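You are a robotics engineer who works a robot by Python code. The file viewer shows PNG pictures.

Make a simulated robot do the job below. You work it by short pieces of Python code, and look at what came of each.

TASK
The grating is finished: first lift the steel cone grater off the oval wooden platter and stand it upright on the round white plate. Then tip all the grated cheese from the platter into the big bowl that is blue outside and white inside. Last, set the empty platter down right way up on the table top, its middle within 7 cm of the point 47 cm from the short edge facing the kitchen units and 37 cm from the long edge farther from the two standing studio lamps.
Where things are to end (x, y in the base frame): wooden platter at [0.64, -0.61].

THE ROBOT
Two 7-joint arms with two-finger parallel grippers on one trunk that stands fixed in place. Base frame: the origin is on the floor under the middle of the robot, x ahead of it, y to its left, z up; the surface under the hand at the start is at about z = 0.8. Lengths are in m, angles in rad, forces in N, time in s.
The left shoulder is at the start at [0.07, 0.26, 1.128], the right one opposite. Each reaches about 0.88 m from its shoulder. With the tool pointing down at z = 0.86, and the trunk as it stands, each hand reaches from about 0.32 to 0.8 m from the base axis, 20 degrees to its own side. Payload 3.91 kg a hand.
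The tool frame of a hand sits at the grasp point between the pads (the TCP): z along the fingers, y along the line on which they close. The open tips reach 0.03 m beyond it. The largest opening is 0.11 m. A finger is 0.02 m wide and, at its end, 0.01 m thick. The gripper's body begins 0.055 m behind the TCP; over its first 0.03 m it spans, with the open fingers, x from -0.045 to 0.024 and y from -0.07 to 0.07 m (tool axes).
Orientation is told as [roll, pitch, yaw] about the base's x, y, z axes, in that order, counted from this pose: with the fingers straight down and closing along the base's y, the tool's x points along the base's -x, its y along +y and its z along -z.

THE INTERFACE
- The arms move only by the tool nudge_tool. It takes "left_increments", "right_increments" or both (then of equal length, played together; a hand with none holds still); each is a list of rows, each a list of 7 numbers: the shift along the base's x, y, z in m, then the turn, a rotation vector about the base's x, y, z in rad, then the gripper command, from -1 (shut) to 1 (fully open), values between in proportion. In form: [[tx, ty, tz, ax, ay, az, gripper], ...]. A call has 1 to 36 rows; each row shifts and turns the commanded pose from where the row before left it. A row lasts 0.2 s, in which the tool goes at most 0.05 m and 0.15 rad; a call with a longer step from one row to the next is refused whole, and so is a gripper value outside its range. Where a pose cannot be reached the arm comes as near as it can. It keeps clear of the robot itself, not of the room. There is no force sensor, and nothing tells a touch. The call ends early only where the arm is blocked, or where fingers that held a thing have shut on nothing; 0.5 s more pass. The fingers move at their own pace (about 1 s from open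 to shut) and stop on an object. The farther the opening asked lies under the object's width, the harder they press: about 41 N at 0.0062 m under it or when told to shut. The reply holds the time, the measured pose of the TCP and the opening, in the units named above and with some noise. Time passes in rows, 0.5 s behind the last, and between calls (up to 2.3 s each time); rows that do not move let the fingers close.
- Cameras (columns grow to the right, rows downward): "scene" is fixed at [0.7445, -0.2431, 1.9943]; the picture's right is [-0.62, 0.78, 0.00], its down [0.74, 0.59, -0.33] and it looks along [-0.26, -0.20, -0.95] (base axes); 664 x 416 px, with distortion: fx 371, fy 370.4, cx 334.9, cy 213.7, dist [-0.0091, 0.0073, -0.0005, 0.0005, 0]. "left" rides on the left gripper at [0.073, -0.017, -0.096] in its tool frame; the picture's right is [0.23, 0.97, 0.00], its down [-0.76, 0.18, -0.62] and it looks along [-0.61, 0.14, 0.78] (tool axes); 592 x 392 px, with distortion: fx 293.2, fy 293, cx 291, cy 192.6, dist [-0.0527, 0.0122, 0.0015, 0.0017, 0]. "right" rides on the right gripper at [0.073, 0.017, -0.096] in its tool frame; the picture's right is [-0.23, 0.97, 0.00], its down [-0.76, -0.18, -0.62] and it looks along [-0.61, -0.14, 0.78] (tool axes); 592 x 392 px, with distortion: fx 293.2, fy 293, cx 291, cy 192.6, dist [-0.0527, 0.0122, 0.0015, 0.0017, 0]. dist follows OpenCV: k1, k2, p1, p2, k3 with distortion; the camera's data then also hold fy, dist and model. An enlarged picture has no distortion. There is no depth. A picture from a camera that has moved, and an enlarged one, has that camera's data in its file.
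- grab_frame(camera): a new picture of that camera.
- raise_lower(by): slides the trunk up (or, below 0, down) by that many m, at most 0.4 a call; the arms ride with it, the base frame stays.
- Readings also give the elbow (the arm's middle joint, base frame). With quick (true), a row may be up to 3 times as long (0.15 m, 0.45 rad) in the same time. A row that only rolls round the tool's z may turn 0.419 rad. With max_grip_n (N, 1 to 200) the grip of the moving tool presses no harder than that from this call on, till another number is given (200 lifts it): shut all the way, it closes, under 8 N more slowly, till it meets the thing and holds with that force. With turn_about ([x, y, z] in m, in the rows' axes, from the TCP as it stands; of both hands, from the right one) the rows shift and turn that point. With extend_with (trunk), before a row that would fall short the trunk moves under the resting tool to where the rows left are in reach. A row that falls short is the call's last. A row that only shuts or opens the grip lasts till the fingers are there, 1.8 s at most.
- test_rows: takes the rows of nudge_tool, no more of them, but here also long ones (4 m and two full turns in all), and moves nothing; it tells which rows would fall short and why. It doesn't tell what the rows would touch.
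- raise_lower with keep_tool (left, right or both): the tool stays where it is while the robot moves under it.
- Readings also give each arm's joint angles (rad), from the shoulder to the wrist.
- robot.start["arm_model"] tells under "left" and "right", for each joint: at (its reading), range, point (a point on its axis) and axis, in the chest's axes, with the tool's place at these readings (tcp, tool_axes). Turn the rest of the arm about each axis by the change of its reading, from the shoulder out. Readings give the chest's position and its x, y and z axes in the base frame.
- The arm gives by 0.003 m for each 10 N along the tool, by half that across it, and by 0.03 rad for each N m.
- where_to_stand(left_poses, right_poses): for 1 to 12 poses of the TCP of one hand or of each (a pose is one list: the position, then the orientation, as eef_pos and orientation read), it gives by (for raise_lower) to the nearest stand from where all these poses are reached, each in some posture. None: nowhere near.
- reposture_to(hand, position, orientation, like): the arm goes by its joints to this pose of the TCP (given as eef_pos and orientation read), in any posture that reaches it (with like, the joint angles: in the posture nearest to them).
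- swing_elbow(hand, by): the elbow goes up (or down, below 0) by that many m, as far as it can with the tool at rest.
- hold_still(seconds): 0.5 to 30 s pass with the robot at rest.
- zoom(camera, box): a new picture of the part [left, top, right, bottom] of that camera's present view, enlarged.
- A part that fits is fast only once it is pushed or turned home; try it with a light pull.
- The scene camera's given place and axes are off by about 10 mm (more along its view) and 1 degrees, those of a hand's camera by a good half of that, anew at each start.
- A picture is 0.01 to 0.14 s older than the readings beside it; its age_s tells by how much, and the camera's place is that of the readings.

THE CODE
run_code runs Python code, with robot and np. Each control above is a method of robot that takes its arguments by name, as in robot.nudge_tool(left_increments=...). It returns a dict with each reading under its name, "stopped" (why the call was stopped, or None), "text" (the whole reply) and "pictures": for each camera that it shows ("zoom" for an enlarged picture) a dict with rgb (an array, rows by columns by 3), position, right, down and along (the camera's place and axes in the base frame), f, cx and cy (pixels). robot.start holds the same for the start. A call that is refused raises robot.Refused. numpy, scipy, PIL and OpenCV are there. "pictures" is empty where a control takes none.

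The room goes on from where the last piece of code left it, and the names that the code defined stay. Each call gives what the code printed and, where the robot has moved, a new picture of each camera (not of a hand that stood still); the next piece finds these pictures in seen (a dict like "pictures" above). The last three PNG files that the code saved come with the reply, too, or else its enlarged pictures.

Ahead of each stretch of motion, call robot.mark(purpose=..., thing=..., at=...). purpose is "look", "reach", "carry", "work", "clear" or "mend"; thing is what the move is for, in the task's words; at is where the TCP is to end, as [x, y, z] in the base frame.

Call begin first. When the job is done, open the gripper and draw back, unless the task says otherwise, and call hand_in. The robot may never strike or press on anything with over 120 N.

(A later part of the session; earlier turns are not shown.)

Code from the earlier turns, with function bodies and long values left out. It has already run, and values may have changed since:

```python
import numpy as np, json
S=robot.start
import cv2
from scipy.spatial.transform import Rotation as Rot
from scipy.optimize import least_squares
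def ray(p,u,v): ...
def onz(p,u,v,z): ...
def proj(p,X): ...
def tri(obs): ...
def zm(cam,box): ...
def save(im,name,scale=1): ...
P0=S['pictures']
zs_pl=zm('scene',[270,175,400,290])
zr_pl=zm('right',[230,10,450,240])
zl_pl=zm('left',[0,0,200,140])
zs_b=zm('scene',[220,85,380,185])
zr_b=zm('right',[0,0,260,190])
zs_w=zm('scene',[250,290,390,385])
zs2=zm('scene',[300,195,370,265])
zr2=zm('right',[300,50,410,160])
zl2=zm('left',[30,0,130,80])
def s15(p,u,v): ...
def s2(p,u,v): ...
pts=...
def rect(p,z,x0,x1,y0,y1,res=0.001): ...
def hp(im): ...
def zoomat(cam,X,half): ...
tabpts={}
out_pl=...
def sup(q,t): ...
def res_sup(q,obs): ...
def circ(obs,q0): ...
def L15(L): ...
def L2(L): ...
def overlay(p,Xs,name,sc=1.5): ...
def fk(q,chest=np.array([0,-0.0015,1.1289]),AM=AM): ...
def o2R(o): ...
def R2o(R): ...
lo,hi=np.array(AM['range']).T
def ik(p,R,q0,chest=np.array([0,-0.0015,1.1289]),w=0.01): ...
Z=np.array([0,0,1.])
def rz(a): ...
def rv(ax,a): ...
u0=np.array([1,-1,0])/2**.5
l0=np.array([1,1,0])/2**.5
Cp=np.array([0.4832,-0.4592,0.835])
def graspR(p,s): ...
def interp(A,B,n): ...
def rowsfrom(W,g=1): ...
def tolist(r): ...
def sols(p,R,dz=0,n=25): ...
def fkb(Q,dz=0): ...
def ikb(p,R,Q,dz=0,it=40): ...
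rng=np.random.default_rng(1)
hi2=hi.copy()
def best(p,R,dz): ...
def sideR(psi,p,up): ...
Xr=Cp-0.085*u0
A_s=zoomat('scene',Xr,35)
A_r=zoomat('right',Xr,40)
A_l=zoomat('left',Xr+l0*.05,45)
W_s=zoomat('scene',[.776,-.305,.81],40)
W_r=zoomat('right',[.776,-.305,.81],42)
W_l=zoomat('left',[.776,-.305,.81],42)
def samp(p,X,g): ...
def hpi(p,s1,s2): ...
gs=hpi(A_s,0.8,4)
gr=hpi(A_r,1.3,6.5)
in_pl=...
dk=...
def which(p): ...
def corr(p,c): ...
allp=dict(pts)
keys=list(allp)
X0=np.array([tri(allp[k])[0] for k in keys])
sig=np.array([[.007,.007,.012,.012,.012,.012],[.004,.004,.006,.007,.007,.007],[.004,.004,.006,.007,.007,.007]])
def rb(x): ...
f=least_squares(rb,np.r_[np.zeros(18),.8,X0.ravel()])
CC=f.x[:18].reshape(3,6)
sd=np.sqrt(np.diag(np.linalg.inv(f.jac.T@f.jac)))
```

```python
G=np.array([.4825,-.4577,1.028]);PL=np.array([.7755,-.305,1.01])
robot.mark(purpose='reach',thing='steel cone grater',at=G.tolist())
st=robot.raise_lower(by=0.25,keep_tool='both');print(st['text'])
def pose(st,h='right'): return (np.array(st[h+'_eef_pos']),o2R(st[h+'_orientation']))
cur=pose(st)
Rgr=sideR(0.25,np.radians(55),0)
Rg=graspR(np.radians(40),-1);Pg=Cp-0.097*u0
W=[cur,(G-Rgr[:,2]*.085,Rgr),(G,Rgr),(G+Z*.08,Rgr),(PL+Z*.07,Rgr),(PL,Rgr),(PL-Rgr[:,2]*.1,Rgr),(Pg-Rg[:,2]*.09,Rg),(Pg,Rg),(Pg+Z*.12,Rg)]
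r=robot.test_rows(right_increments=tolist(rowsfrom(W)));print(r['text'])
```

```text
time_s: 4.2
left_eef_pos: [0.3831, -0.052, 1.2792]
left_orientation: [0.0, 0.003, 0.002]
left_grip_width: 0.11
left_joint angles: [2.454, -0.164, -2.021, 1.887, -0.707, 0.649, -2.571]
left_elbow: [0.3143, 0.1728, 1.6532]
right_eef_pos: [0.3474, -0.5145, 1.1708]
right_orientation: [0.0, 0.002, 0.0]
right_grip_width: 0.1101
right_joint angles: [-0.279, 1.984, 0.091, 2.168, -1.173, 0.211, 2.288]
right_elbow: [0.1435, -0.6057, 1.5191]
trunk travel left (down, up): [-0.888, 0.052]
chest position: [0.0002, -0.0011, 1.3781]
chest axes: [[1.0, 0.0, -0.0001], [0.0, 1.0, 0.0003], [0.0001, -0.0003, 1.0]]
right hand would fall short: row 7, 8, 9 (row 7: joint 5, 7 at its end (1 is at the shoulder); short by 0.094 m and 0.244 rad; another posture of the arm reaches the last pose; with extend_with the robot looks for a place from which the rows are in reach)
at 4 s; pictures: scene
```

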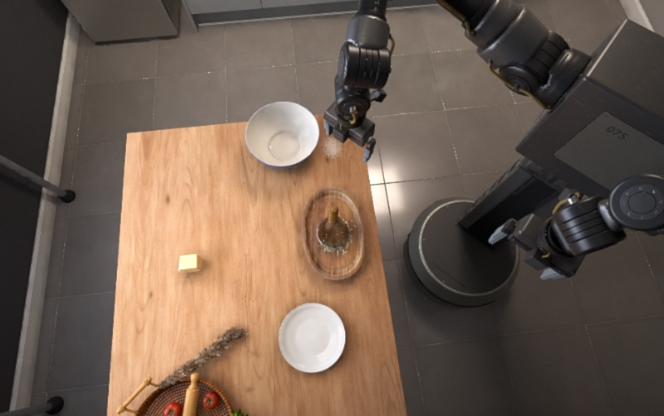

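```python
dz=0.2492
qc=np.array(st['right_joint angles'])
pre=G-Rgr[:,2]*.10
Q,e=ikb(pre,Rgr,rng.uniform(lo,hi2,(400,7)),dz);Q=Q[(e<1e-3)&(Q[:,1]<1.6)];Q=Q[fkb(Q,dz)[2][:,3,1]<-.3];Q=Q[np.argsort(fkb(Q,dz)[2][:,3,2])]
def simpath(q0,W,n=15,verbose=False):
    Q=np.atleast_2d(q0).copy();M=[]
    for A,B in zip(W,W[1:]):
        m=np.full(len(Q),9.)
        for p_,R_ in interp(A,B,n):
            Q,e=ikb(p_,R_,Q,dz,6);m=np.minimum(m,np.minimum(Q-lo,hi-Q).min(1)-e)
        M.append(m)
        if verbose: print(B[0],Q[0],m[0].round(2),fkb(Q,dz)[2][0,3])
    return np.array(M).T
W=[(pre,Rgr),(G,Rgr),(G+Z*.08,Rgr),(PL+Z*.07,Rgr),(PL,Rgr),(PL-Rgr[:,2]*.1,Rgr),(Pg-Rg[:,2]*.07,Rg),(Pg,Rg),(Pg+Z*.10+u0*.04,Rg)]
for tl in [5,60,105]:
    Rw=rz(-.3)@rv(u0,np.radians(tl));lip=Cp-l0*.158
    W.append((np.array([.335,-.797,.925])+Rw@(Pg-lip),Rw@Rg))
Qs=Q[::max(1,len(Q)//14)]
for q_,m in zip(Qs,simpath(Qs,W)):
    T=fkb(qc+(q_-qc)*np.linspace(0,1,11)[:,None],dz)[0];dev=np.linalg.norm(T-np.linspace(T[0],T[-1],11),axis=1).max()
    print(q_,fkb(q_[None],dz)[2][0,3],'dev',dev.round(3),'\n     ',m.round(2))
```

```text
[-0.025  1.123  0.334  2.21  -1.466 -0.354  1.757] [ 0.095 -0.607  1.223] dev 0.009 
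      [ 0.01 -0.   -0.    0.42  0.2  -0.58 -0.54 -0.16 -0.1  -0.01 -0.5 ]
[-0.047  1.151  0.322  2.211 -1.423 -0.351  1.759] [ 0.092 -0.611  1.232] dev 0.009 
      [ 0.05 -0.   -0.    0.42  0.2  -0.58 -0.54 -0.16 -0.1  -0.01 -0.5 ]
[-0.071  1.18   0.31   2.212 -1.378 -0.347  1.761] [ 0.09  -0.615  1.241] dev 0.009 
      [ 0.1   0.01 -0.    0.42  0.2  -0.58 -0.54 -0.16 -0.1  -0.01 -0.5 ]
[-0.118  1.234  0.29   2.214 -1.295 -0.341  1.765] [ 0.086 -0.621  1.259] dev 0.009 
      [ 0.18  0.07 -0.    0.42  0.2  -0.58 -0.54 -0.16 -0.1  -0.01 -0.5 ]
[-0.318  1.404  0.286  2.22  -1.036 -0.323  1.781] [ 0.081 -0.636  1.318] dev 0.014 
      [ 0.31  0.23  0.06  0.43  0.23 -0.58 -0.54 -0.16 -0.1  -0.01 -0.5 ]
[-0.46   1.463  0.358  2.222 -0.945 -0.317  1.787] [ 0.083 -0.639  1.339] dev 0.019 
      [ 0.05  0.07 -0.56 -0.79 -0.75 -1.2  -1.83 -1.38 -1.03 -0.5  -0.01]
[-0.815  1.516  0.645  2.224 -0.858 -0.313  1.793] [ 0.085 -0.64   1.359] dev 0.035 
      [-0.03  0.01 -0.56 -0.79 -0.75 -1.2  -1.83 -1.38 -1.03 -0.5  -0.01]
[-1.009  1.527  0.824  2.224 -0.837 -0.312  1.794] [ 0.086 -0.64   1.364] dev 0.045 
      [-0.03  0.01 -0.56 -0.79 -0.75 -1.2  -1.83 -1.38 -1.03 -0.5  -0.01]
[-1.152  1.532  0.958  2.224 -0.826 -0.311  1.795] [ 0.087 -0.64   1.366] dev 0.052 
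      [-0.03  0.01 -0.56 -0.79 -0.75 -1.2  -1.83 -1.38 -1.03 -0.5  -0.01]
[-1.152  1.532  0.958  2.224 -0.826 -0.311  1.795] [ 0.087 -0.64   1.366] dev 0.052 
      [-0.03  0.01 -0.56 -0.79 -0.75 -1.2  -1.83 -1.38 -1.03 -0.5  -0.01]
[-1.152  1.532  0.958  2.224 -0.826 -0.311  1.795] [ 0.087 -0.64   1.366] dev 0.052 
      [-0.03  0.01 -0.56 -0.79 -0.75 -1.2  -1.83 -1.38 -1.03 -0.5  -0.01]
[ 1.892  0.276  2.085  2.21   1.466 -0.354  1.962] [ 0.413 -0.391  1.476] dev 0.74 
      [ 0.01  0.09 -0.32 -0.36 -0.35 -0.87 -0.85 -0.58 -0.43 -0.19 -1.61]
[ 1.892  0.276  2.085  2.21   1.466 -0.354  1.962] [ 0.413 -0.391  1.476] dev 0.74 
      [ 0.01  0.09 -0.32 -0.36 -0.35 -0.87 -0.85 -0.58 -0.43 -0.19 -1.61]
[ 1.892  0.276  2.085  2.21   1.466 -0.354  1.962] [ 0.413 -0.391  1.476] dev 0.74 
      [ 0.01  0.09 -0.32 -0.36 -0.35 -0.87 -0.85 -0.58 -0.43 -0.19 -1.61]
[ 1.997  0.34   2.186  2.215  1.291 -0.34   1.953] [ 0.394 -0.411  1.506] dev 0.754 
      [ 0.18  0.2  -0.32 -0.36 -0.35 -0.87 -0.85 -0.58 -0.43 -0.19 -1.61]
[ 2.251  0.55   2.427  2.224  0.834 -0.312  1.925] [ 0.327 -0.477  1.556] dev 0.788 
      [-0.01  0.01 -0.32 -0.36 -0.35 -0.87 -0.85 -0.58 -0.43 -0.19 -1.61]
[ 2.366  0.672  2.532  2.227  0.611 -0.302  1.908] [ 0.288 -0.511  1.564] dev 0.802 
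      [-0.03  0.01 -0.32 -0.36 -0.35 -0.87 -0.85 -0.58 -0.43 -0.19 -1.61]
at 4 s; pictures: none, as the robot has not moved
```

```python
def allsol(p,R,n=400,q2max=1.6):
    Q,e=ikb(p,R,rng.uniform(lo,hi2,(n,7)),dz,60);Q=Q[(e<1e-3)&(Q[:,1]<q2max)]
    if not len(Q): return Q
    return Q[np.argsort(fkb(Q,dz)[2][:,3,2])]
for pdeg,psi in [(45,0.2),(40,0.1),(35,0.1),(35,-0.1)]:
    Rgr=sideR(psi,np.radians(pdeg),0);pre=G-Rgr[:,2]*.08+Z*.02
    Q=allsol(pre,Rgr);Q=Q[abs(Q[:,2])<1.7]
    W=[(pre,Rgr),(G,Rgr),(G+Z*.07,Rgr),(PL+Z*.07,Rgr),(PL,Rgr),(PL-Rgr[:,2]*.1,Rgr)]
    Qs=Q[::max(1,len(Q)//5)];print(pdeg,psi)
    for q_,m in zip(Qs,simpath(Qs,W)):
        T=fkb(qc+(q_-qc)*np.linspace(0,1,11)[:,None],dz)[0];dev=np.linalg.norm(T-np.linspace(T[0],T[-1],11),axis=1).max()
        print(q_,fkb(q_[None],dz)[2][0,3],'dev',dev.round(3),m.round(2))
```

```text
45 0.2
[-0.125  0.886  0.569  2.253 -1.466 -0.453  1.598] [ 0.068 -0.565  1.15 ] dev 0.015 [0.01 0.   0.01 0.62 0.37]
[-0.125  0.886  0.569  2.253 -1.466 -0.453  1.598] [ 0.068 -0.565  1.15 ] dev 0.015 [0.01 0.   0.01 0.62 0.37]
[-0.174  0.934  0.545  2.254 -1.382 -0.449  1.6  ] [ 0.059 -0.575  1.165] dev 0.018 [0.09 0.08 0.08 0.62 0.38]
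[-0.3    1.054  0.497  2.257 -1.179 -0.44   1.607] [ 0.045 -0.598  1.204] dev 0.026 [0.27 0.27 0.22 0.62 0.42]
[-0.84   1.373  0.607  2.263 -0.649 -0.424  1.629] [ 0.044 -0.636  1.321] dev 0.054 [-0.05  0.   -0.53 -0.79 -0.75]
[-1.152  1.433  0.827  2.263 -0.534 -0.421  1.635] [ 0.052 -0.639  1.347] dev 0.07 [-0.06 -0.   -0.53 -0.79 -0.75]
40 0.1
[-0.152  0.739  0.651  2.32  -1.466 -0.566  1.576] [ 0.054 -0.53   1.111] dev 0.025 [ 0.01 -0.    0.01  0.74  0.61]
[-0.152  0.739  0.651  2.32  -1.466 -0.566  1.576] [ 0.054 -0.53   1.111] dev 0.025 [ 0.01 -0.    0.01  0.74  0.61]
[-0.202  0.788  0.619  2.32  -1.375 -0.567  1.575] [ 0.044 -0.543  1.124] dev 0.028 [0.1  0.08 0.08 0.75 0.61]
[-0.469  1.051  0.493  2.319 -0.916 -0.57   1.572] [ 0.015 -0.597  1.21 ] dev 0.045 [0.21 0.34 0.37 0.8  0.64]
[-0.995  1.367  0.594  2.318 -0.38  -0.572  1.567] [ 0.034 -0.635  1.324] dev 0.073 [-0.14 -0.08 -0.54 -0.82 -0.78]
[-1.152  1.405  0.696  2.318 -0.309 -0.572  1.567] [ 0.041 -0.638  1.339] dev 0.081 [-0.14 -0.08 -0.54 -0.82 -0.78]
35 0.1
[-0.154  0.571  0.778  2.313 -1.466 -0.553  1.381] [ 0.045 -0.484  1.072] dev 0.037 [ 0.01 -0.    0.01  0.66  0.66]
[-0.154  0.571  0.778  2.313 -1.466 -0.553  1.381] [ 0.045 -0.484  1.072] dev 0.037 [ 0.01 -0.    0.01  0.66  0.66]
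[-0.242  0.649  0.712  2.313 -1.309 -0.553  1.38 ] [ 0.023 -0.506  1.092] dev 0.042 [0.16 0.14 0.15 0.7  0.7 ]
[-0.445  0.848  0.578  2.312 -0.94  -0.554  1.38 ] [-0.009 -0.556  1.153] dev 0.055 [0.22 0.34 0.37 0.78 0.8 ]
[-0.642  1.044  0.488  2.312 -0.601 -0.554  1.379] [-0.015 -0.596  1.22 ] dev 0.067 [0.22 0.33 0.36 0.84 0.86]
[-1.152  1.365  0.569  2.312 -0.064 -0.554  1.378] [ 0.025 -0.635  1.33 ] dev 0.094 [-0.27 -0.23 -0.56 -0.85 -0.81]
35 -0.1
[ 0.132  0.071  0.428  2.422  1.345 -1.856 -1.524] [ 0.147 -0.301  1.009] dev 0.262 [-0.    0.02 -0.32 -0.04 -0.06]
[ 0.517 -0.317  1.068  2.406  0.641 -1.912 -1.619] [ 0.265 -0.169  1.066] dev 0.329 [ 0.04  0.04 -0.12  0.01 -0.05]
[-0.202  0.637  0.596  2.422 -1.335 -0.832  1.618] [ 0.036 -0.5    1.085] dev 0.038 [0.11 0.08 0.1  0.71 0.72]
[ 0.973 -0.395  1.682  2.401  0.101 -1.928 -1.708] [ 0.367 -0.144  1.172] dev 0.429 [-0.02 -0.05 -0.16  0.21  0.16]
[-0.614  1.568 -0.231  2.403  0.368 -0.882  1.356] [ 0.09  -0.64   1.354] dev 0.076 [0.13 0.27 0.3  0.87 0.86]
[ 0.767  1.57  -1.614  2.403  0.371 -0.882  1.356] [ 0.091 -0.64   1.355] dev 0.032 [0.13 0.26 0.3  0.96 0.86]
at 4 s; pictures: none, as the robot has not moved
```

```python
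Rgr=sideR(0.15,np.radians(40),0);pre=G-Rgr[:,2]*.08+Z*.02
Q,e=ikb(pre,Rgr,np.array([[-0.35,0.95,0.55,2.29,-1.1,-0.5,1.55]]),dz);print(Q,e)
robot.mark(purpose='reach',thing='steel cone grater',at=G.tolist())
st=robot.reposture_to(hand='right',position=pre.tolist(),orientation=R2o(Rgr).tolist(),like=Q[0].tolist());print(st['text'])
P1={c:robot.grab_frame(camera=c)['pictures'][c] for c in ['scene','right','left']}
cur=pose(st)
W=[cur,(G,Rgr),(G+Z*.08,Rgr),(PL+Z*.07,Rgr),(PL,Rgr),(PL-Rgr[:,2]*.1,Rgr),(Pg-Rg[:,2]*.07,Rg),(Pg,Rg),(Pg+Z*.12,Rg)]
r=robot.test_rows(right_increments=tolist(rowsfrom(W)));print(r['text'])
ax=np.array([[G[0],G[1],z] for z in np.arange(.96,1.071,.01)])
overlay(P1['right'],[ax,np.array([cur[0]+cur[1]@[x,y,.03] for x in(-.01,.01) for y in (-.055,.055)])],'a.png',2)
```

```text
[[-0.367  0.94   0.562  2.29  -1.101 -0.503  1.512]] [0.]
time_s: 6.8
left_eef_pos: [0.3834, -0.0512, 1.2808]
left_orientation: [-0.002, 0.001, 0.002]
left_grip_width: 0.11
left_joint angles: [2.454, -0.162, -2.019, 1.885, -0.707, 0.651, -2.571]
left_elbow: [0.3134, 0.1716, 1.6552]
right_eef_pos: [0.4208, -0.4669, 1.0997]
right_orientation: [0.006, -0.87, 0.15]
right_grip_width: 0.1101
right_joint angles: [-0.37, 0.949, 0.564, 2.285, -1.1, -0.49, 1.515]
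right_elbow: [0.0217, -0.5792, 1.175]
trunk travel left (down, up): [-0.888, 0.052]
chest position: [0.0002, -0.001, 1.3779]
chest axes: [[1.0, 0.0, -0.0001], [0.0, 1.0, 0.0002], [0.0001, -0.0002, 1.0]]
every row is in reach
at 7 s; pictures: scene, right, a.png
```

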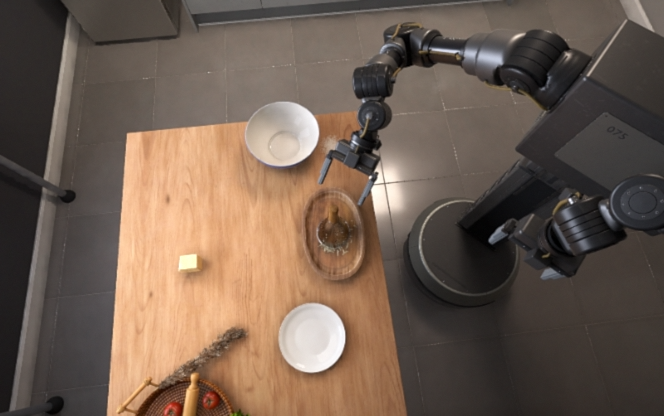

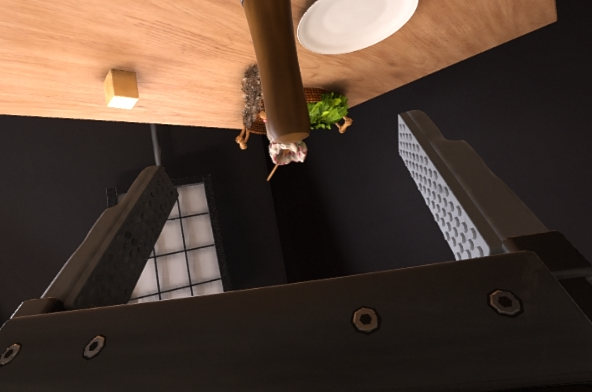

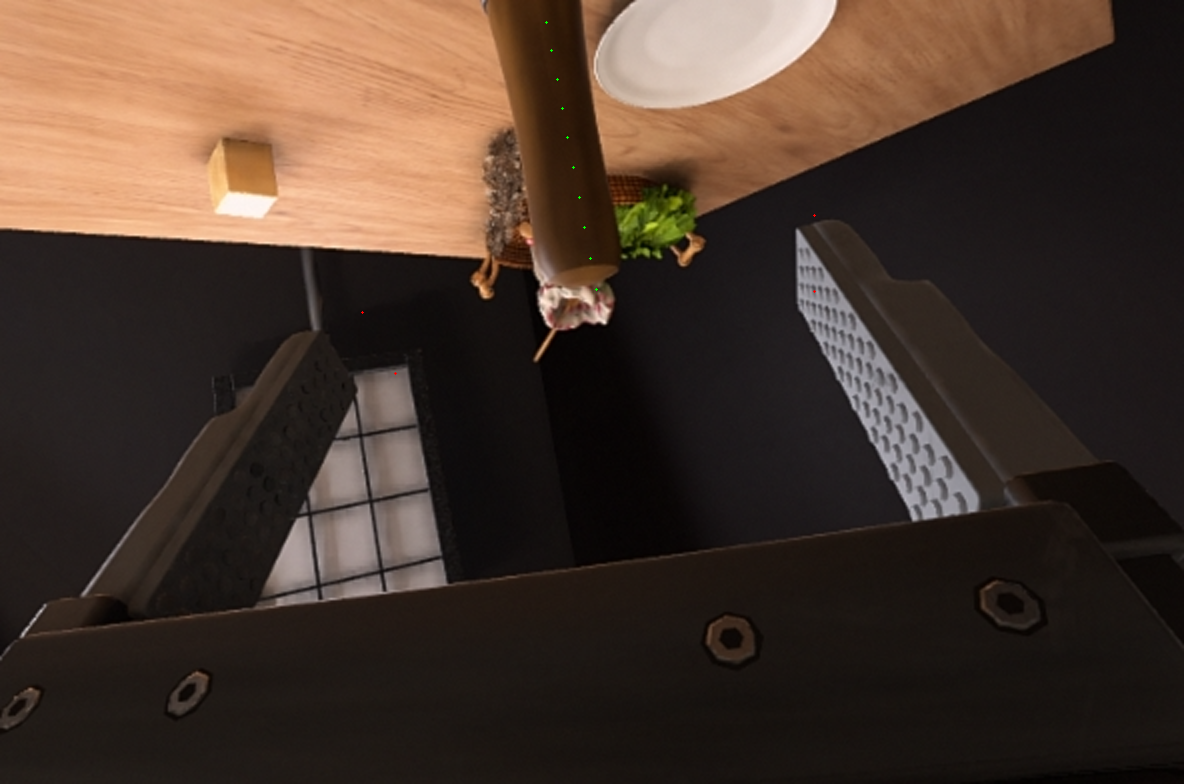

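```python
def tag(p,c): p['cam']=c;return p
for c in P0: tag(P0[c],c);tag(P1[c],c)
for k,o in allp.items():
    for p,u,v in o:
        if 'cam' not in p: tag(p,['scene','right','left'][which(p)])
for p in [zs_pl,zr_pl,zl_pl,zs_b,zr_b,zs_w,zs2,zr2,zl2,A_s,A_r,A_l,W_s,W_r,W_l]:
    if 'cam' not in p: tag(p,['scene','right','left'][which(p)])
def which(p): return ['scene','right','left'].index(p['cam'])
def zm(cam,box): return tag(robot.zoom(camera=cam,box=box)['pictures']['zoom'],cam)
def grab(c): return tag(robot.grab_frame(camera=c)['pictures'][c],c)
f1=zm('right',[110,140,220,230]);f2=zm('right',[360,90,470,180]);f3=zm('scene',[300,130,400,215])
save(f1,'a.png',1.5);save(f2,'b.png',1.5);
overlay(f3,[np.array([cur[0]+cur[1]@[x,y,.03] for x in(-.01,.01) for y in (-.055,.055)]),np.array([cur[0]+cur[1]@[x,y,z] for x in(-.045,.024) for y in (-.07,.07) for z in (-.055,-.085)])],'c.png',2)
```

```text
at 7 s; pictures: a.png, b.png, c.png
```

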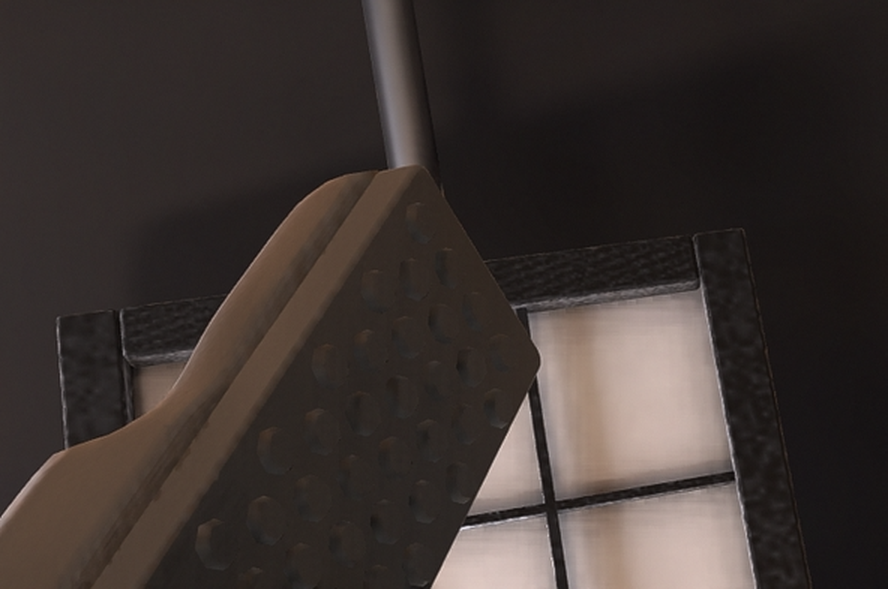

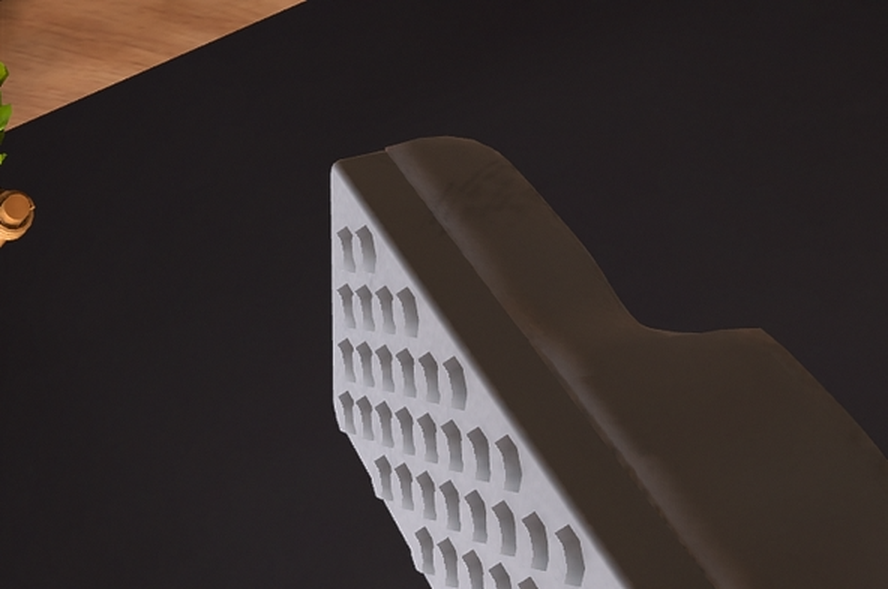

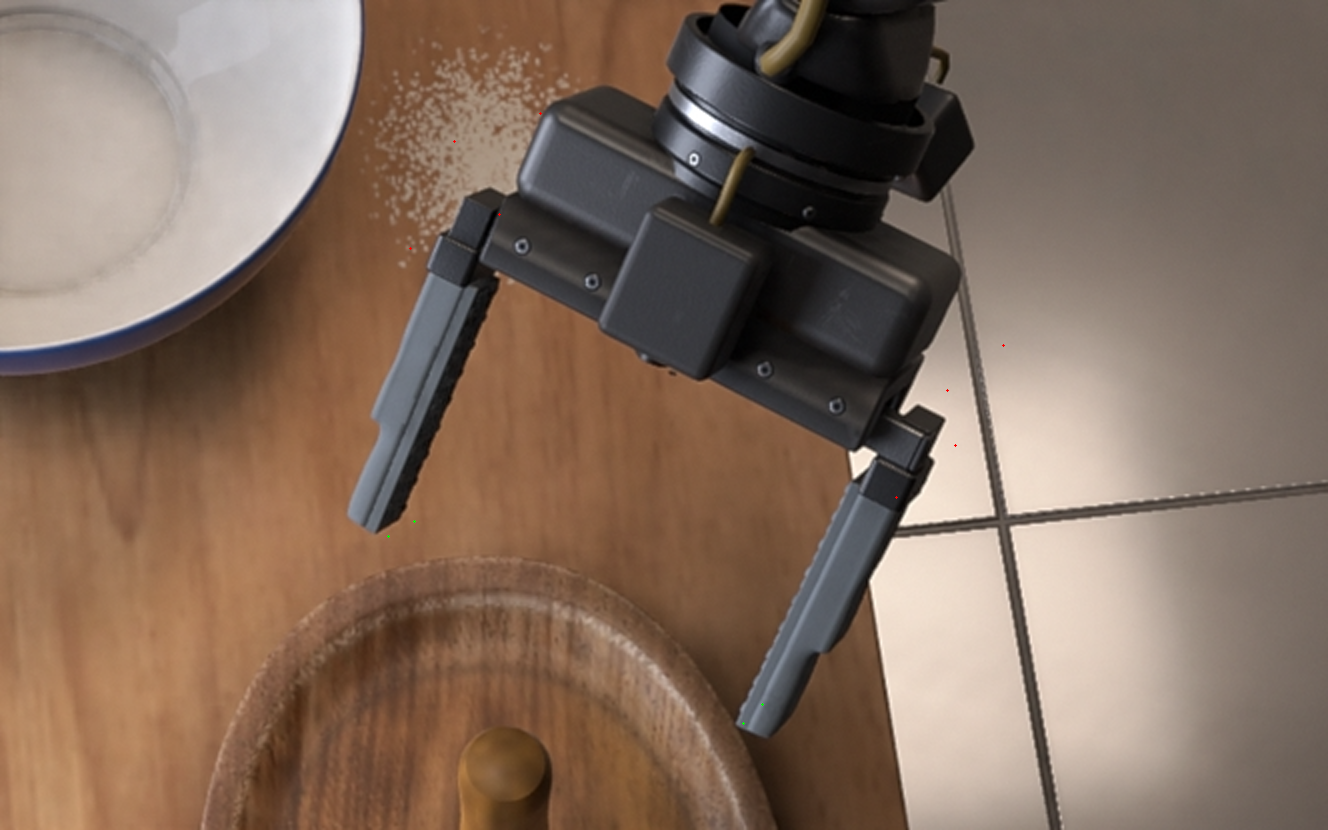

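```python
c1=cur;cl=pose(S,'left')
# finger-tip corners: (pose, sx, sy, obs)
fing=[(c1,1,-1,s15(f1,424,163)),(c1,-1,-1,s15(f1,543,360)),(c1,1,1,s15(f2,331,158)),(c1,-1,1,s15(f2,333,410)),
(c1,-1,-1,s2(f3,378,534)),(c1,1,-1,s2(f3,402,518)),(c1,-1,1,s2(f3,736,724)),
(cl,1,-1,s2(P0['left'],340,223)),(cl,-1,-1,s2(P0['left'],341,300)),(cl,1,1,s2(P0['left'],817,322)),(cl,-1,1,s2(P0['left'],782,385))]
allp['top']=pts['top']+[s2(P1['right'],584,275)]
allp['t9']=[s2(P1['right'],1114,41),s2(P0['left'],661,490)]
for k in ['t0','t3']:
    a=allp[k][0][0];X=tri(allp[k])[0];X=onz(*allp[k][0],.803);x,y=X[:2];h=.03
    A=hp(rect(a,0.803,x-h-.02,x+h+.02,y-h-.02,y+h+.02))[20:-20,20:-20];b=tag(zoomat('right',X,60),'right')
    B=hp(rect(b,0.803,x-h-.03,x+h+.03,y-h-.03,y+h+.03))[10:-10,10:-10]
    m=cv2.matchTemplate(B,A,cv2.TM_CCOEFF_NORMED);_,mx,_,(j,ii)=cv2.minMaxLoc(m);d=np.array([-(ii-20),-(j-20),0])*.001;print(k,mx,d)
    if mx>.7: allp[k]=allp[k]+[(b,*proj(b,X+d)[0])]
def BA():
    global CC,XP,ZT
    keys=list(allp);X0=np.array([tri(allp[k])[0] for k in keys])
    def rb(x):
        C=x[:18].reshape(3,6);zt,fw,fy,fz=x[18:22];X=x[22:].reshape(-1,3);r=list((C/sig).ravel())+[(fw-.01)/.001,(fy-.055)/.0005,(fz-.03)/.003]
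        def rr(ob,Xk,s):
            p,u,v=ob;o,d=ray(corr(p,C[which(p)]),u,v);w=Xk-o;n=np.linalg.norm(w);return list(np.cross(d,w/n)/np.hypot(s,.0004/n))
        for k,Xk in zip(keys,X):
            for ob in allp[k]: r+=rr(ob,Xk,0.002 if ob[0]['f']<400 or k=='top' else 0.001)
            if k[0]=='f': r.append(Xk[2]/.002)
            if k=='corner' or (k[0]=='t' and k!='top'): r.append((Xk[2]-zt)/.0003)
        for (p,R),sx,sy,ob in fing: r+=rr(ob,p+R@[sx*fw,sy*fy,fz],.001)
        return np.array(r)
    f=least_squares(rb,np.r_[np.zeros(18),.8,.01,.055,.03,X0.ravel()]);CC=f.x[:18].reshape(3,6);ZT=f.x[18];print(CC*1000,np.round(f.x[18:22],4).tolist(),f.cost)
    sd=np.sqrt(np.diag(np.linalg.inv(f.jac.T@f.jac)));XP=dict(zip(keys,f.x[22:].reshape(-1,3)))
    for k,s_ in zip(keys,sd[22:].reshape(-1,3)): print(k,np.round(XP[k],4).tolist(),s_)
BA()
def C_(p): return corr(p,CC[which(p)])
def Co(obs): return [(C_(p),L) for p,L in obs]
for n,o in [('outer',out_pl),('inner',in_pl),('dark',dk)]:
    f=least_squares(res_sup,[.48,-.46,.84,.145,.09,.78,2.2],args=(Co(o),));print(n,np.round(f.x,4).tolist(),f.fun.std())
plate_o=[(zs_w,L15([(450,84),(330,122),(255,210),(230,320),(265,440),(350,518),(445,540),(560,505),(640,410),(663,305),(630,190),(550,112)])),(P0['right'],L2([(835,395),(795,420),(772,470),(790,502),(840,516),(895,506)])),(P0['left'],L2([(345,310),(372,338),(383,375),(365,408),(325,421),(285,415)])),(P1['right'],L2([(635,0),(602,38),(594,68),(615,98),(665,108),(730,96),(800,58),(835,10)]))]
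print('plate',[np.round(a,4).tolist() for a in circ(Co(plate_o),[.78,-.3,.82,.1])])
gb=[(zs2,L15([(400,215),(355,265),(336,335),(352,400),(500,473),(610,405),(633,330),(615,265),(570,215)])),(zr2,L15([(410,178),(320,203),(245,270),(211,360),(225,435),(265,485),(500,195),(560,250),(578,305)])),(zl2,L15([(245,0),(325,70),(390,155),(428,250),(446,340),(415,405)]))]
print('gr base',[np.round(a,4).tolist() for a in circ(Co(gb),[.48,-.45,.83,.05])])
bowl_o=[(zs_b,L15([(390,103),(280,130),(190,208),(158,310),(190,400),(280,478),(390,503),(500,475),(585,395),(618,290),(580,190),(490,122)])),(zr_b,L15([(0,322),(110,430),(250,512),(380,539),(490,515),(560,450),(579,360),(560,270),(500,160),(420,70),(335,0)]))]
print('bowl',[np.round(a,4).tolist() for a in circ(Co(bowl_o),[.35,-.8,.92,.12])])
W_r1=zm('right',[290,0,425,70])
def stretch(p,a,b): return np.clip((p['rgb'].astype(float)-a)*255/(b-a),0,255)
save(stretch(W_r1,140,230),'a.png',1.5);save(stretch(W_s,130,220),'b.png',1.5)
```

```text
t0 0.984032928943634 [-0.005 -0.002  0.   ]
t3 0.9761925339698792 [-0.006 -0.002  0.   ]
[[-4.004 -5.612  4.01  -4.971  7.188 -0.252]
 [ 7.97  -3.681  7.065  3.811 -7.613 -2.185]
 [-1.516 -0.488  6.071  4.727  3.095  2.686]] [0.8006, 0.0097, 0.0552, 0.0291] 8.490571644849407
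A [0.4132, -0.431, 0.8297] [0.001 0.001 0.003]
B [0.4223, -0.4093, 0.8366] [0.001 0.001 0.003]
C [0.4662, -0.3917, 0.8294] [0.001 0.001 0.002]
D [0.5197, -0.3852, 0.8295] [0.001 0.001 0.002]
E [0.5004, -0.3779, 0.8302] [0.001 0.001 0.002]
F [0.5341, -0.3919, 0.8306] [0.001 0.001 0.002]
top [0.4806, -0.4537, 1.0636] [0.001 0.001 0.001]
corner [0.6501, -1.2832, 0.8006] [0.003 0.005 0.002]
t0 [0.7563, -0.577, 0.8007] [0.002 0.001 0.002]
t1 [0.5262, -0.6965, 0.8007] [0.001 0.001 0.002]
t3 [0.7157, -0.7464, 0.8006] [0.002 0.002 0.002]
t5 [0.7172, -0.0969, 0.8007] [0.002 0.001 0.002]
t6 [0.5158, -0.2664, 0.8006] [0.001 0.001 0.002]
f1 [0.5097, 0.0964, -0.0] [0.004 0.003 0.002]
f2 [0.8278, 0.4135, 0.0001] [0.005 0.004 0.002]
t9 [0.915, 0.1901, 0.8006] [0.003 0.003 0.002]
outer [0.481, -0.4552, 0.836, 0.157, 0.1025, 0.785, 2.2442] 0.0012631897177901568
inner [0.4807, -0.4544, 0.8365, 0.1419, 0.09, 0.7664, 2.3936] 0.0016250018577303195
dark [0.4801, -0.4555, 0.8254, 0.1196, 0.0769, 0.7571, 2.4625] 0.0018781293632733412
plate [[0.7734, -0.3027, 0.8205, 0.0994], 0.0008]
gr base [[0.4803, -0.4542, 0.8305, 0.0543], 0.0004]
bowl [[0.3324, -0.7907, 0.9043, 0.123], 0.0011]
at 7 s; pictures: a.png, b.png
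```

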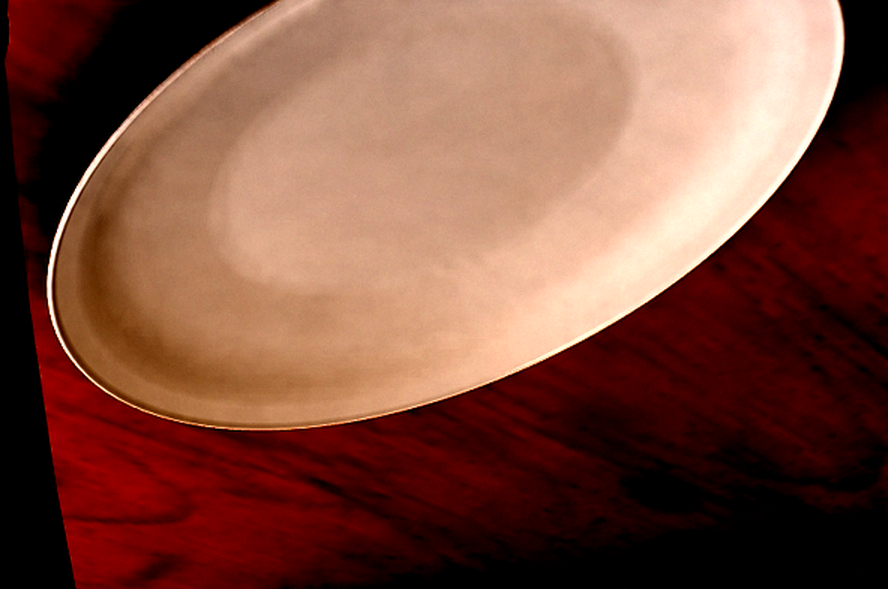

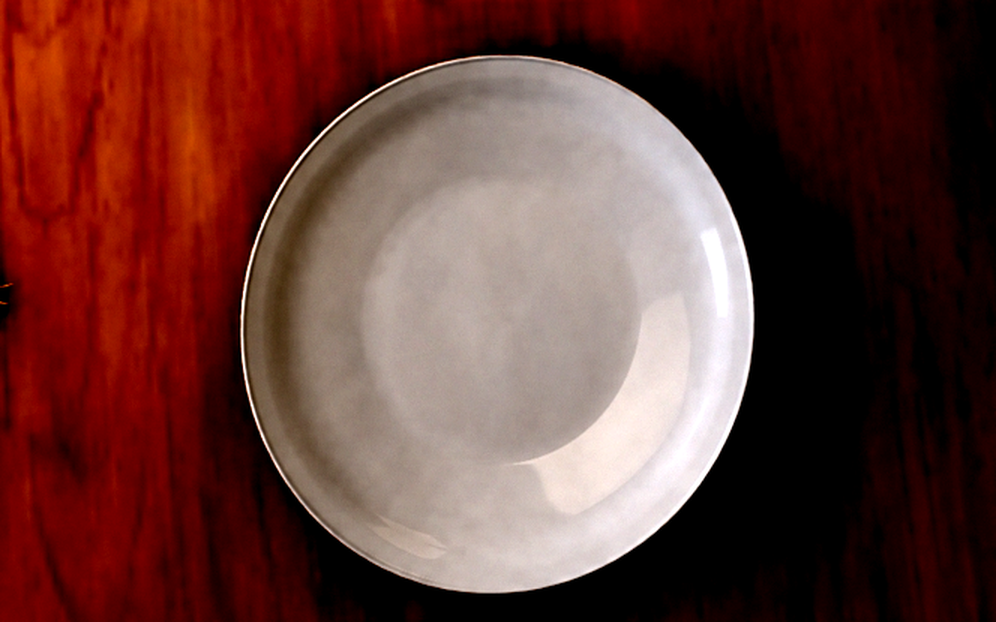

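```python
pf=[(W_r1,L15([(218,205),(245,125),(320,55),(400,15),(590,15),(635,80),(600,160),(520,225),(420,278),(310,294),(240,268)])),(W_s,L15([(500,178),(420,203),(370,275),(370,365),(420,440),(515,463),(600,418),(641,320),(615,235)]))]
print('plate floor',[np.round(a,4).tolist() for a in circ(Co(pf),[.78,-.3,.81,.05])])
def gv(w): return float(np.clip(w/0.11*2-1,-1,1))
def ease(n): 
    t=np.arange(1,n+1)/n;return t*t*(3-2*t)
def lin(A,B,s):
    d=Rot.from_matrix(B[1]@A[1].T).as_rotvec();return (A[0]+(B[0]-A[0])*s,Rot.from_rotvec(d*s).as_matrix()@A[1])
def mkrows(cur,L,g):
    g=[g]*len(L) if np.isscalar(g) else g
    R=rowsfrom([cur]+L)
    for r,gg in zip(R,g): r[6]=gg
    return tolist(R)
def show(st):
    print('t',st['time_s'],'stopped',st['stopped'],'pos',st['right_eef_pos'],'ori',st['right_orientation'],'w',st['right_grip_width'],'\n q',st['right_joint angles'],'elbow',st['right_elbow'],'chest',st['chest position'])
def go(L,g,**k):
    global st,cur
    st=robot.nudge_tool(right_increments=mkrows(cur,L,g),**k);cur=pose(st);show(st)
    print(' err',cur[0]-L[-1][0],Rot.from_matrix(cur[1]@L[-1][1].T).as_rotvec())
G=np.array([.4805,-.454,1.025])
Gt=G-Rgr[:,2]*.004
robot.mark(purpose='reach',thing='steel cone grater',at=Gt.tolist())
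L=[lin(cur,(Gt,Rgr),s) for s in ease(6)]
go(L+[L[-1]],[gv(w) for w in np.linspace(.1,.05,6)]+[-1],max_grip_n=25)
z1=zm('scene',[285,170,385,270]);z2=zm('right',[200,60,420,300])
```

```text
plate floor [[0.7738, -0.3025, 0.8059, 0.054], 0.0011]
t 10.4 stopped None pos [0.4777, -0.4545, 1.028] ori [-0.002, -0.878, 0.146] w 0.025 
 q [-0.171, 0.773, 0.302, 2.042, -0.934, -0.602, 1.166] elbow [0.0534, -0.5305, 1.1121] chest [0.0002, -0.0011, 1.3779]
 err [ 0. -0.  0.] [-0.    -0.005 -0.006]
at 11 s; pictures: scene, right, 083_zoom.png, 084_zoom.png
```

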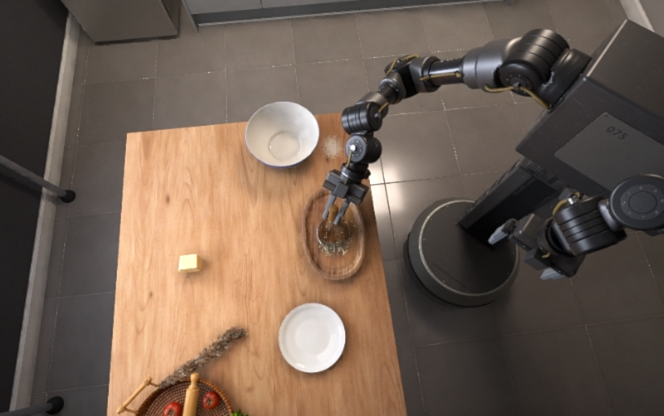

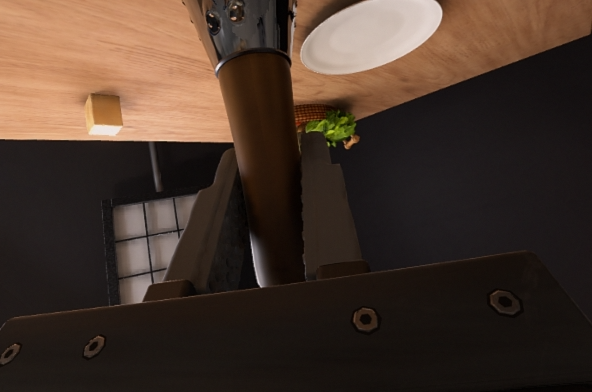

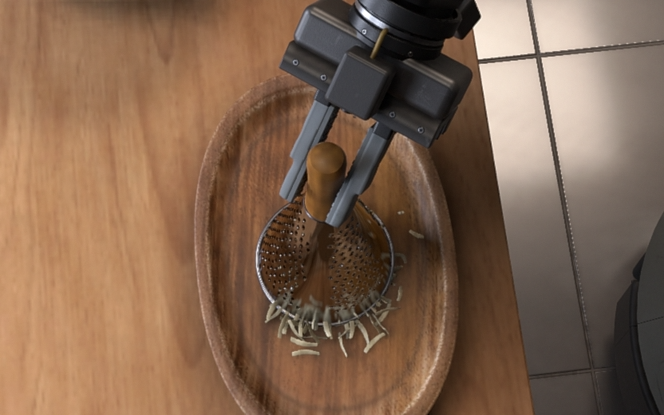

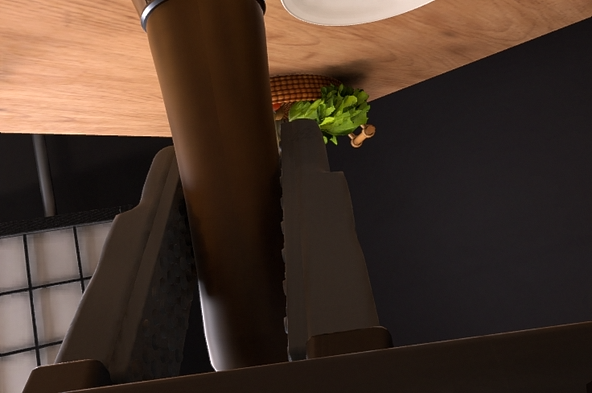

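```python
Gheld=cur
robot.mark(purpose='carry',thing='steel cone grater',at=[0.771,-0.303,1.006])
go([(Gt+Z*h,Rgr) for h in [.003,.008,.016,.027,.041,.056,.07,.08,.085]],-1)
z1=zm('scene',[295,190,375,280]);z2=zm('left',[0,0,150,120])
save(z1,'a.png',1.5);save(z2,'b.png',1.5)
```

```text
t 14.0 stopped None pos [0.4774, -0.4555, 1.1115] ori [-0.004, -0.87, 0.155] w 0.025 
 q [-0.068, 1.0, 0.3, 2.19, -1.14, -0.557, 1.581] elbow [0.0858, -0.5859, 1.1786] chest [0.0004, -0.0012, 1.3779]
 err [-0.    -0.001 -0.001] [-0.003  0.002  0.002]
at 14 s; pictures: scene, right, a.png, b.png
```

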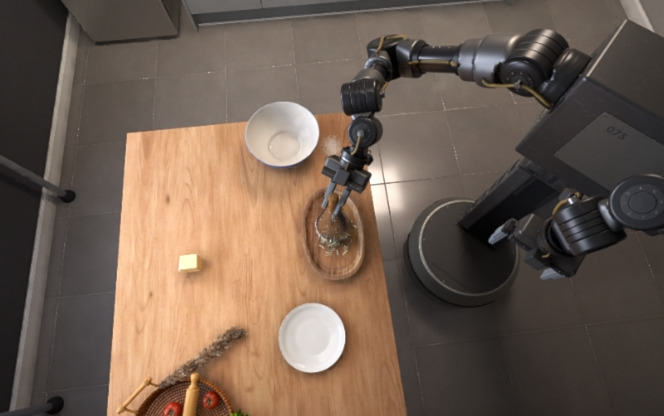

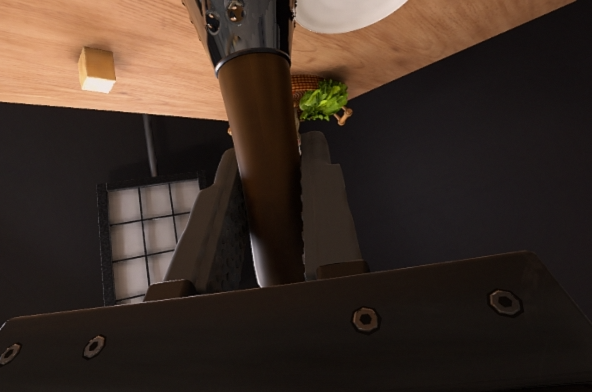

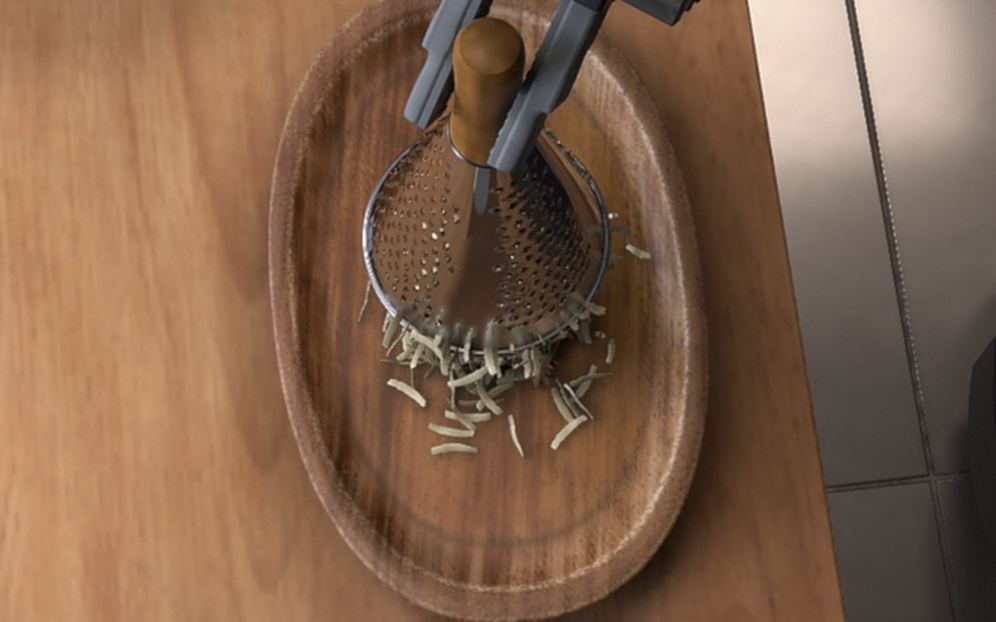

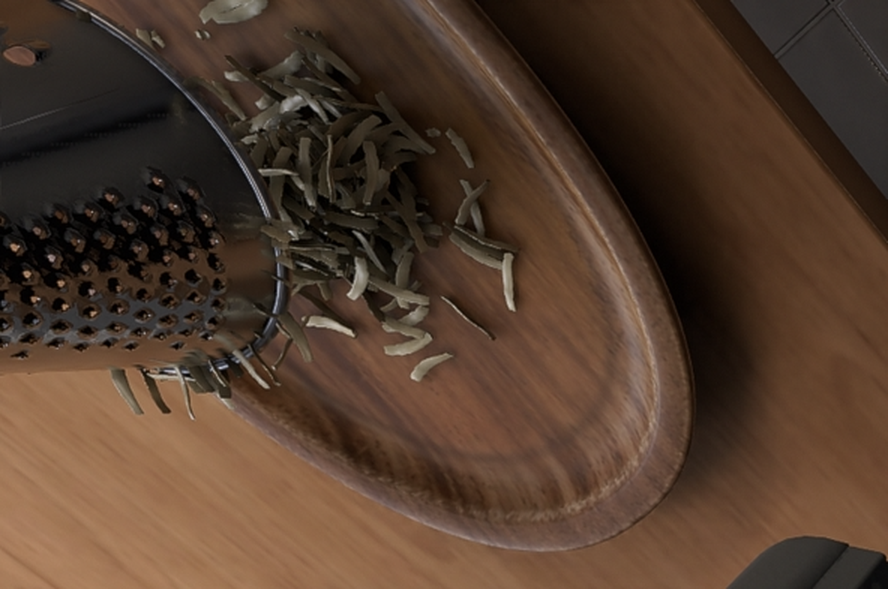

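```python
z1=zm('scene',[312,215,358,262]);z2=zm('left',[0,30,70,100])
save(z1,'a.png',1.5);save(np.clip(z2['rgb']*1.6,0,255),'b.png',1.5)
A=(Gt+Z*.085,Rgr)
low=np.array([G[0],G[1],.829+.085])+l0*.054
lowT=np.array([G[0],G[1],.872])+l0*.02
def gtilt(s,ang=np.radians(42)):
    R=rv(-u0,ang*s);return (low+(lowT-low)*s+R@(A[0]-low),R@A[1])
L=[gtilt(s) for s in ease(9)]
print(L[-1][0],robot.test_rows(right_increments=mkrows(cur,L,-1))['text'])
```

```text
[ 0.558 -0.374  1.057] every row is in reach
at 14 s; pictures: scene, a.png, b.png
```

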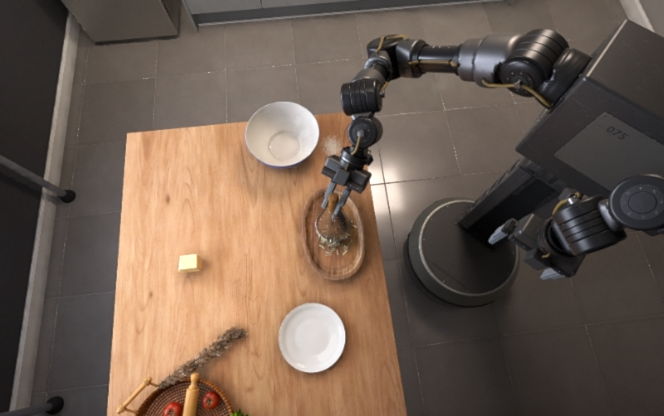

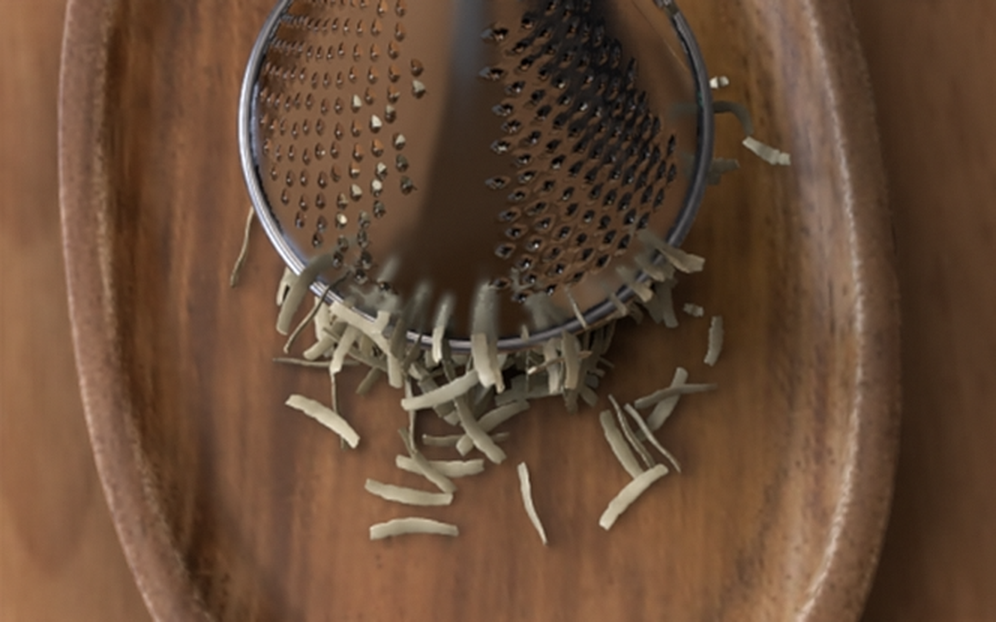

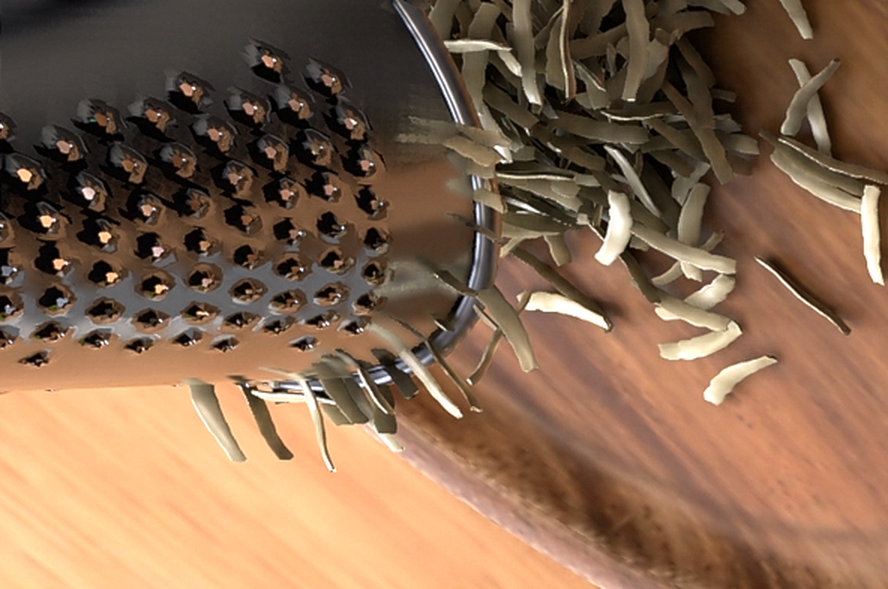

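```python
robot.mark(purpose='work',thing='grated cheese left on the steel cone grater',at=L[-1][0].tolist())
go(L,-1,max_grip_n=40)
z1=zm('scene',[295,190,375,280]);z2=zm('left',[0,0,130,110])
save(z1,'a.png',1.5);save(np.clip(z2['rgb']*1.5,0,255),'b.png',1.5)
```

```text
t 16.4 stopped None pos [0.5581, -0.3731, 1.0576] ori [-0.419, -0.229, 0.383] w 0.025 
 q [1.532, 0.747, -1.789, 1.808, -1.443, -0.548, 2.325] elbow [0.3662, -0.4955, 1.3609] chest [0.0007, -0.0001, 1.3774]
 err [0.    0.001 0.   ] [ 0.002 -0.003 -0.   ]
at 17 s; pictures: scene, right, a.png, b.png
```

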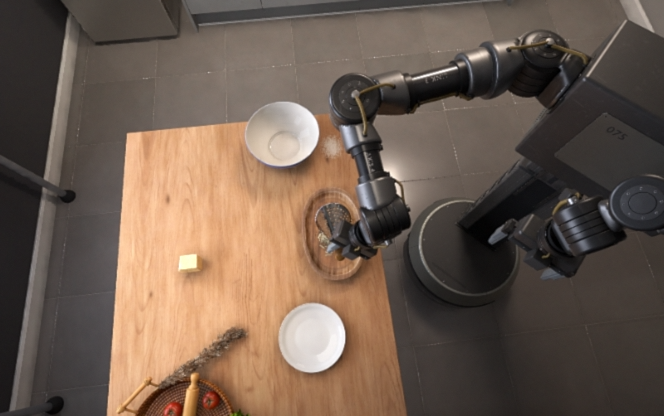

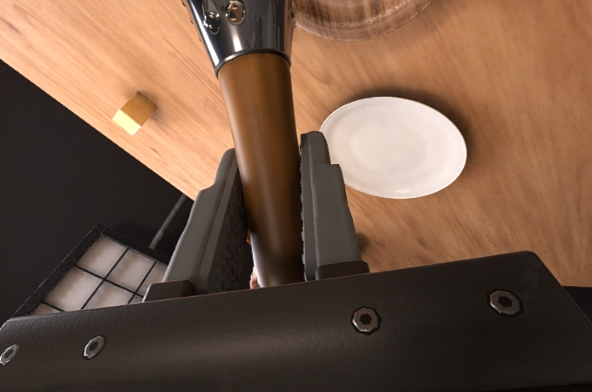

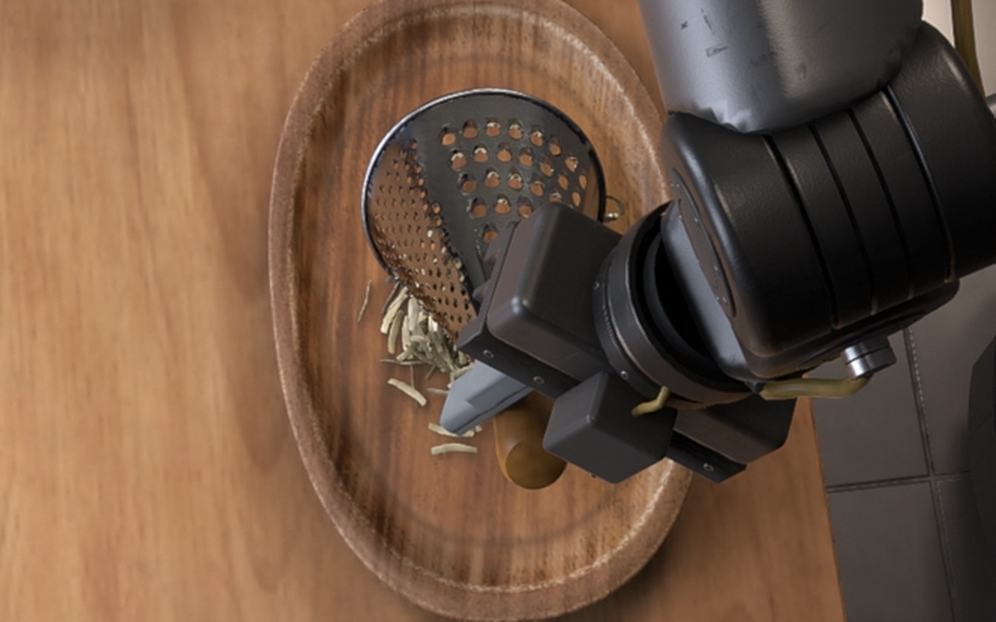

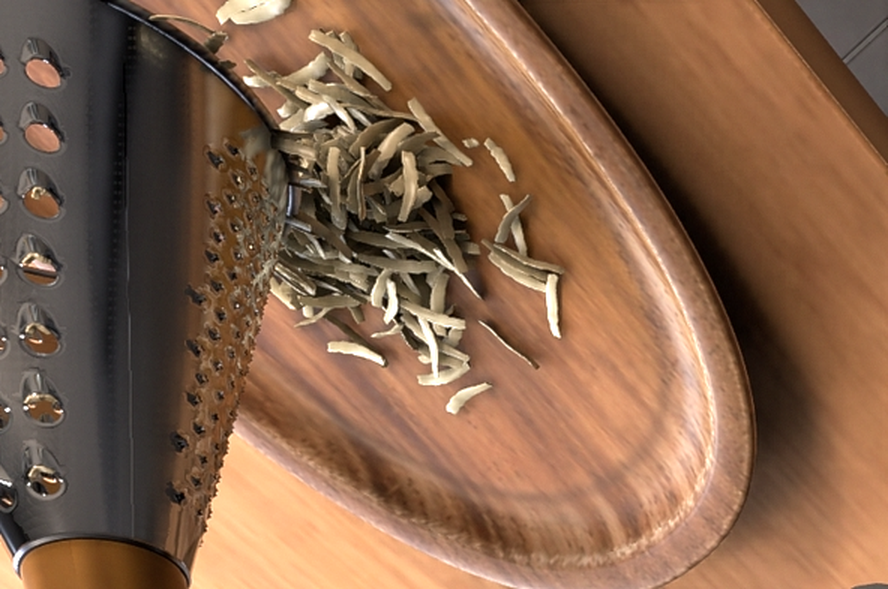

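```python
z2=zm('left',[0,0,66,60]);save(np.clip(z2['rgb']*1.6,0,255),'b.png',2)
z1=zm('scene',[308,195,362,250]);save(z1,'a.png',2)
```

```text
at 17 s; pictures: b.png, a.png
```

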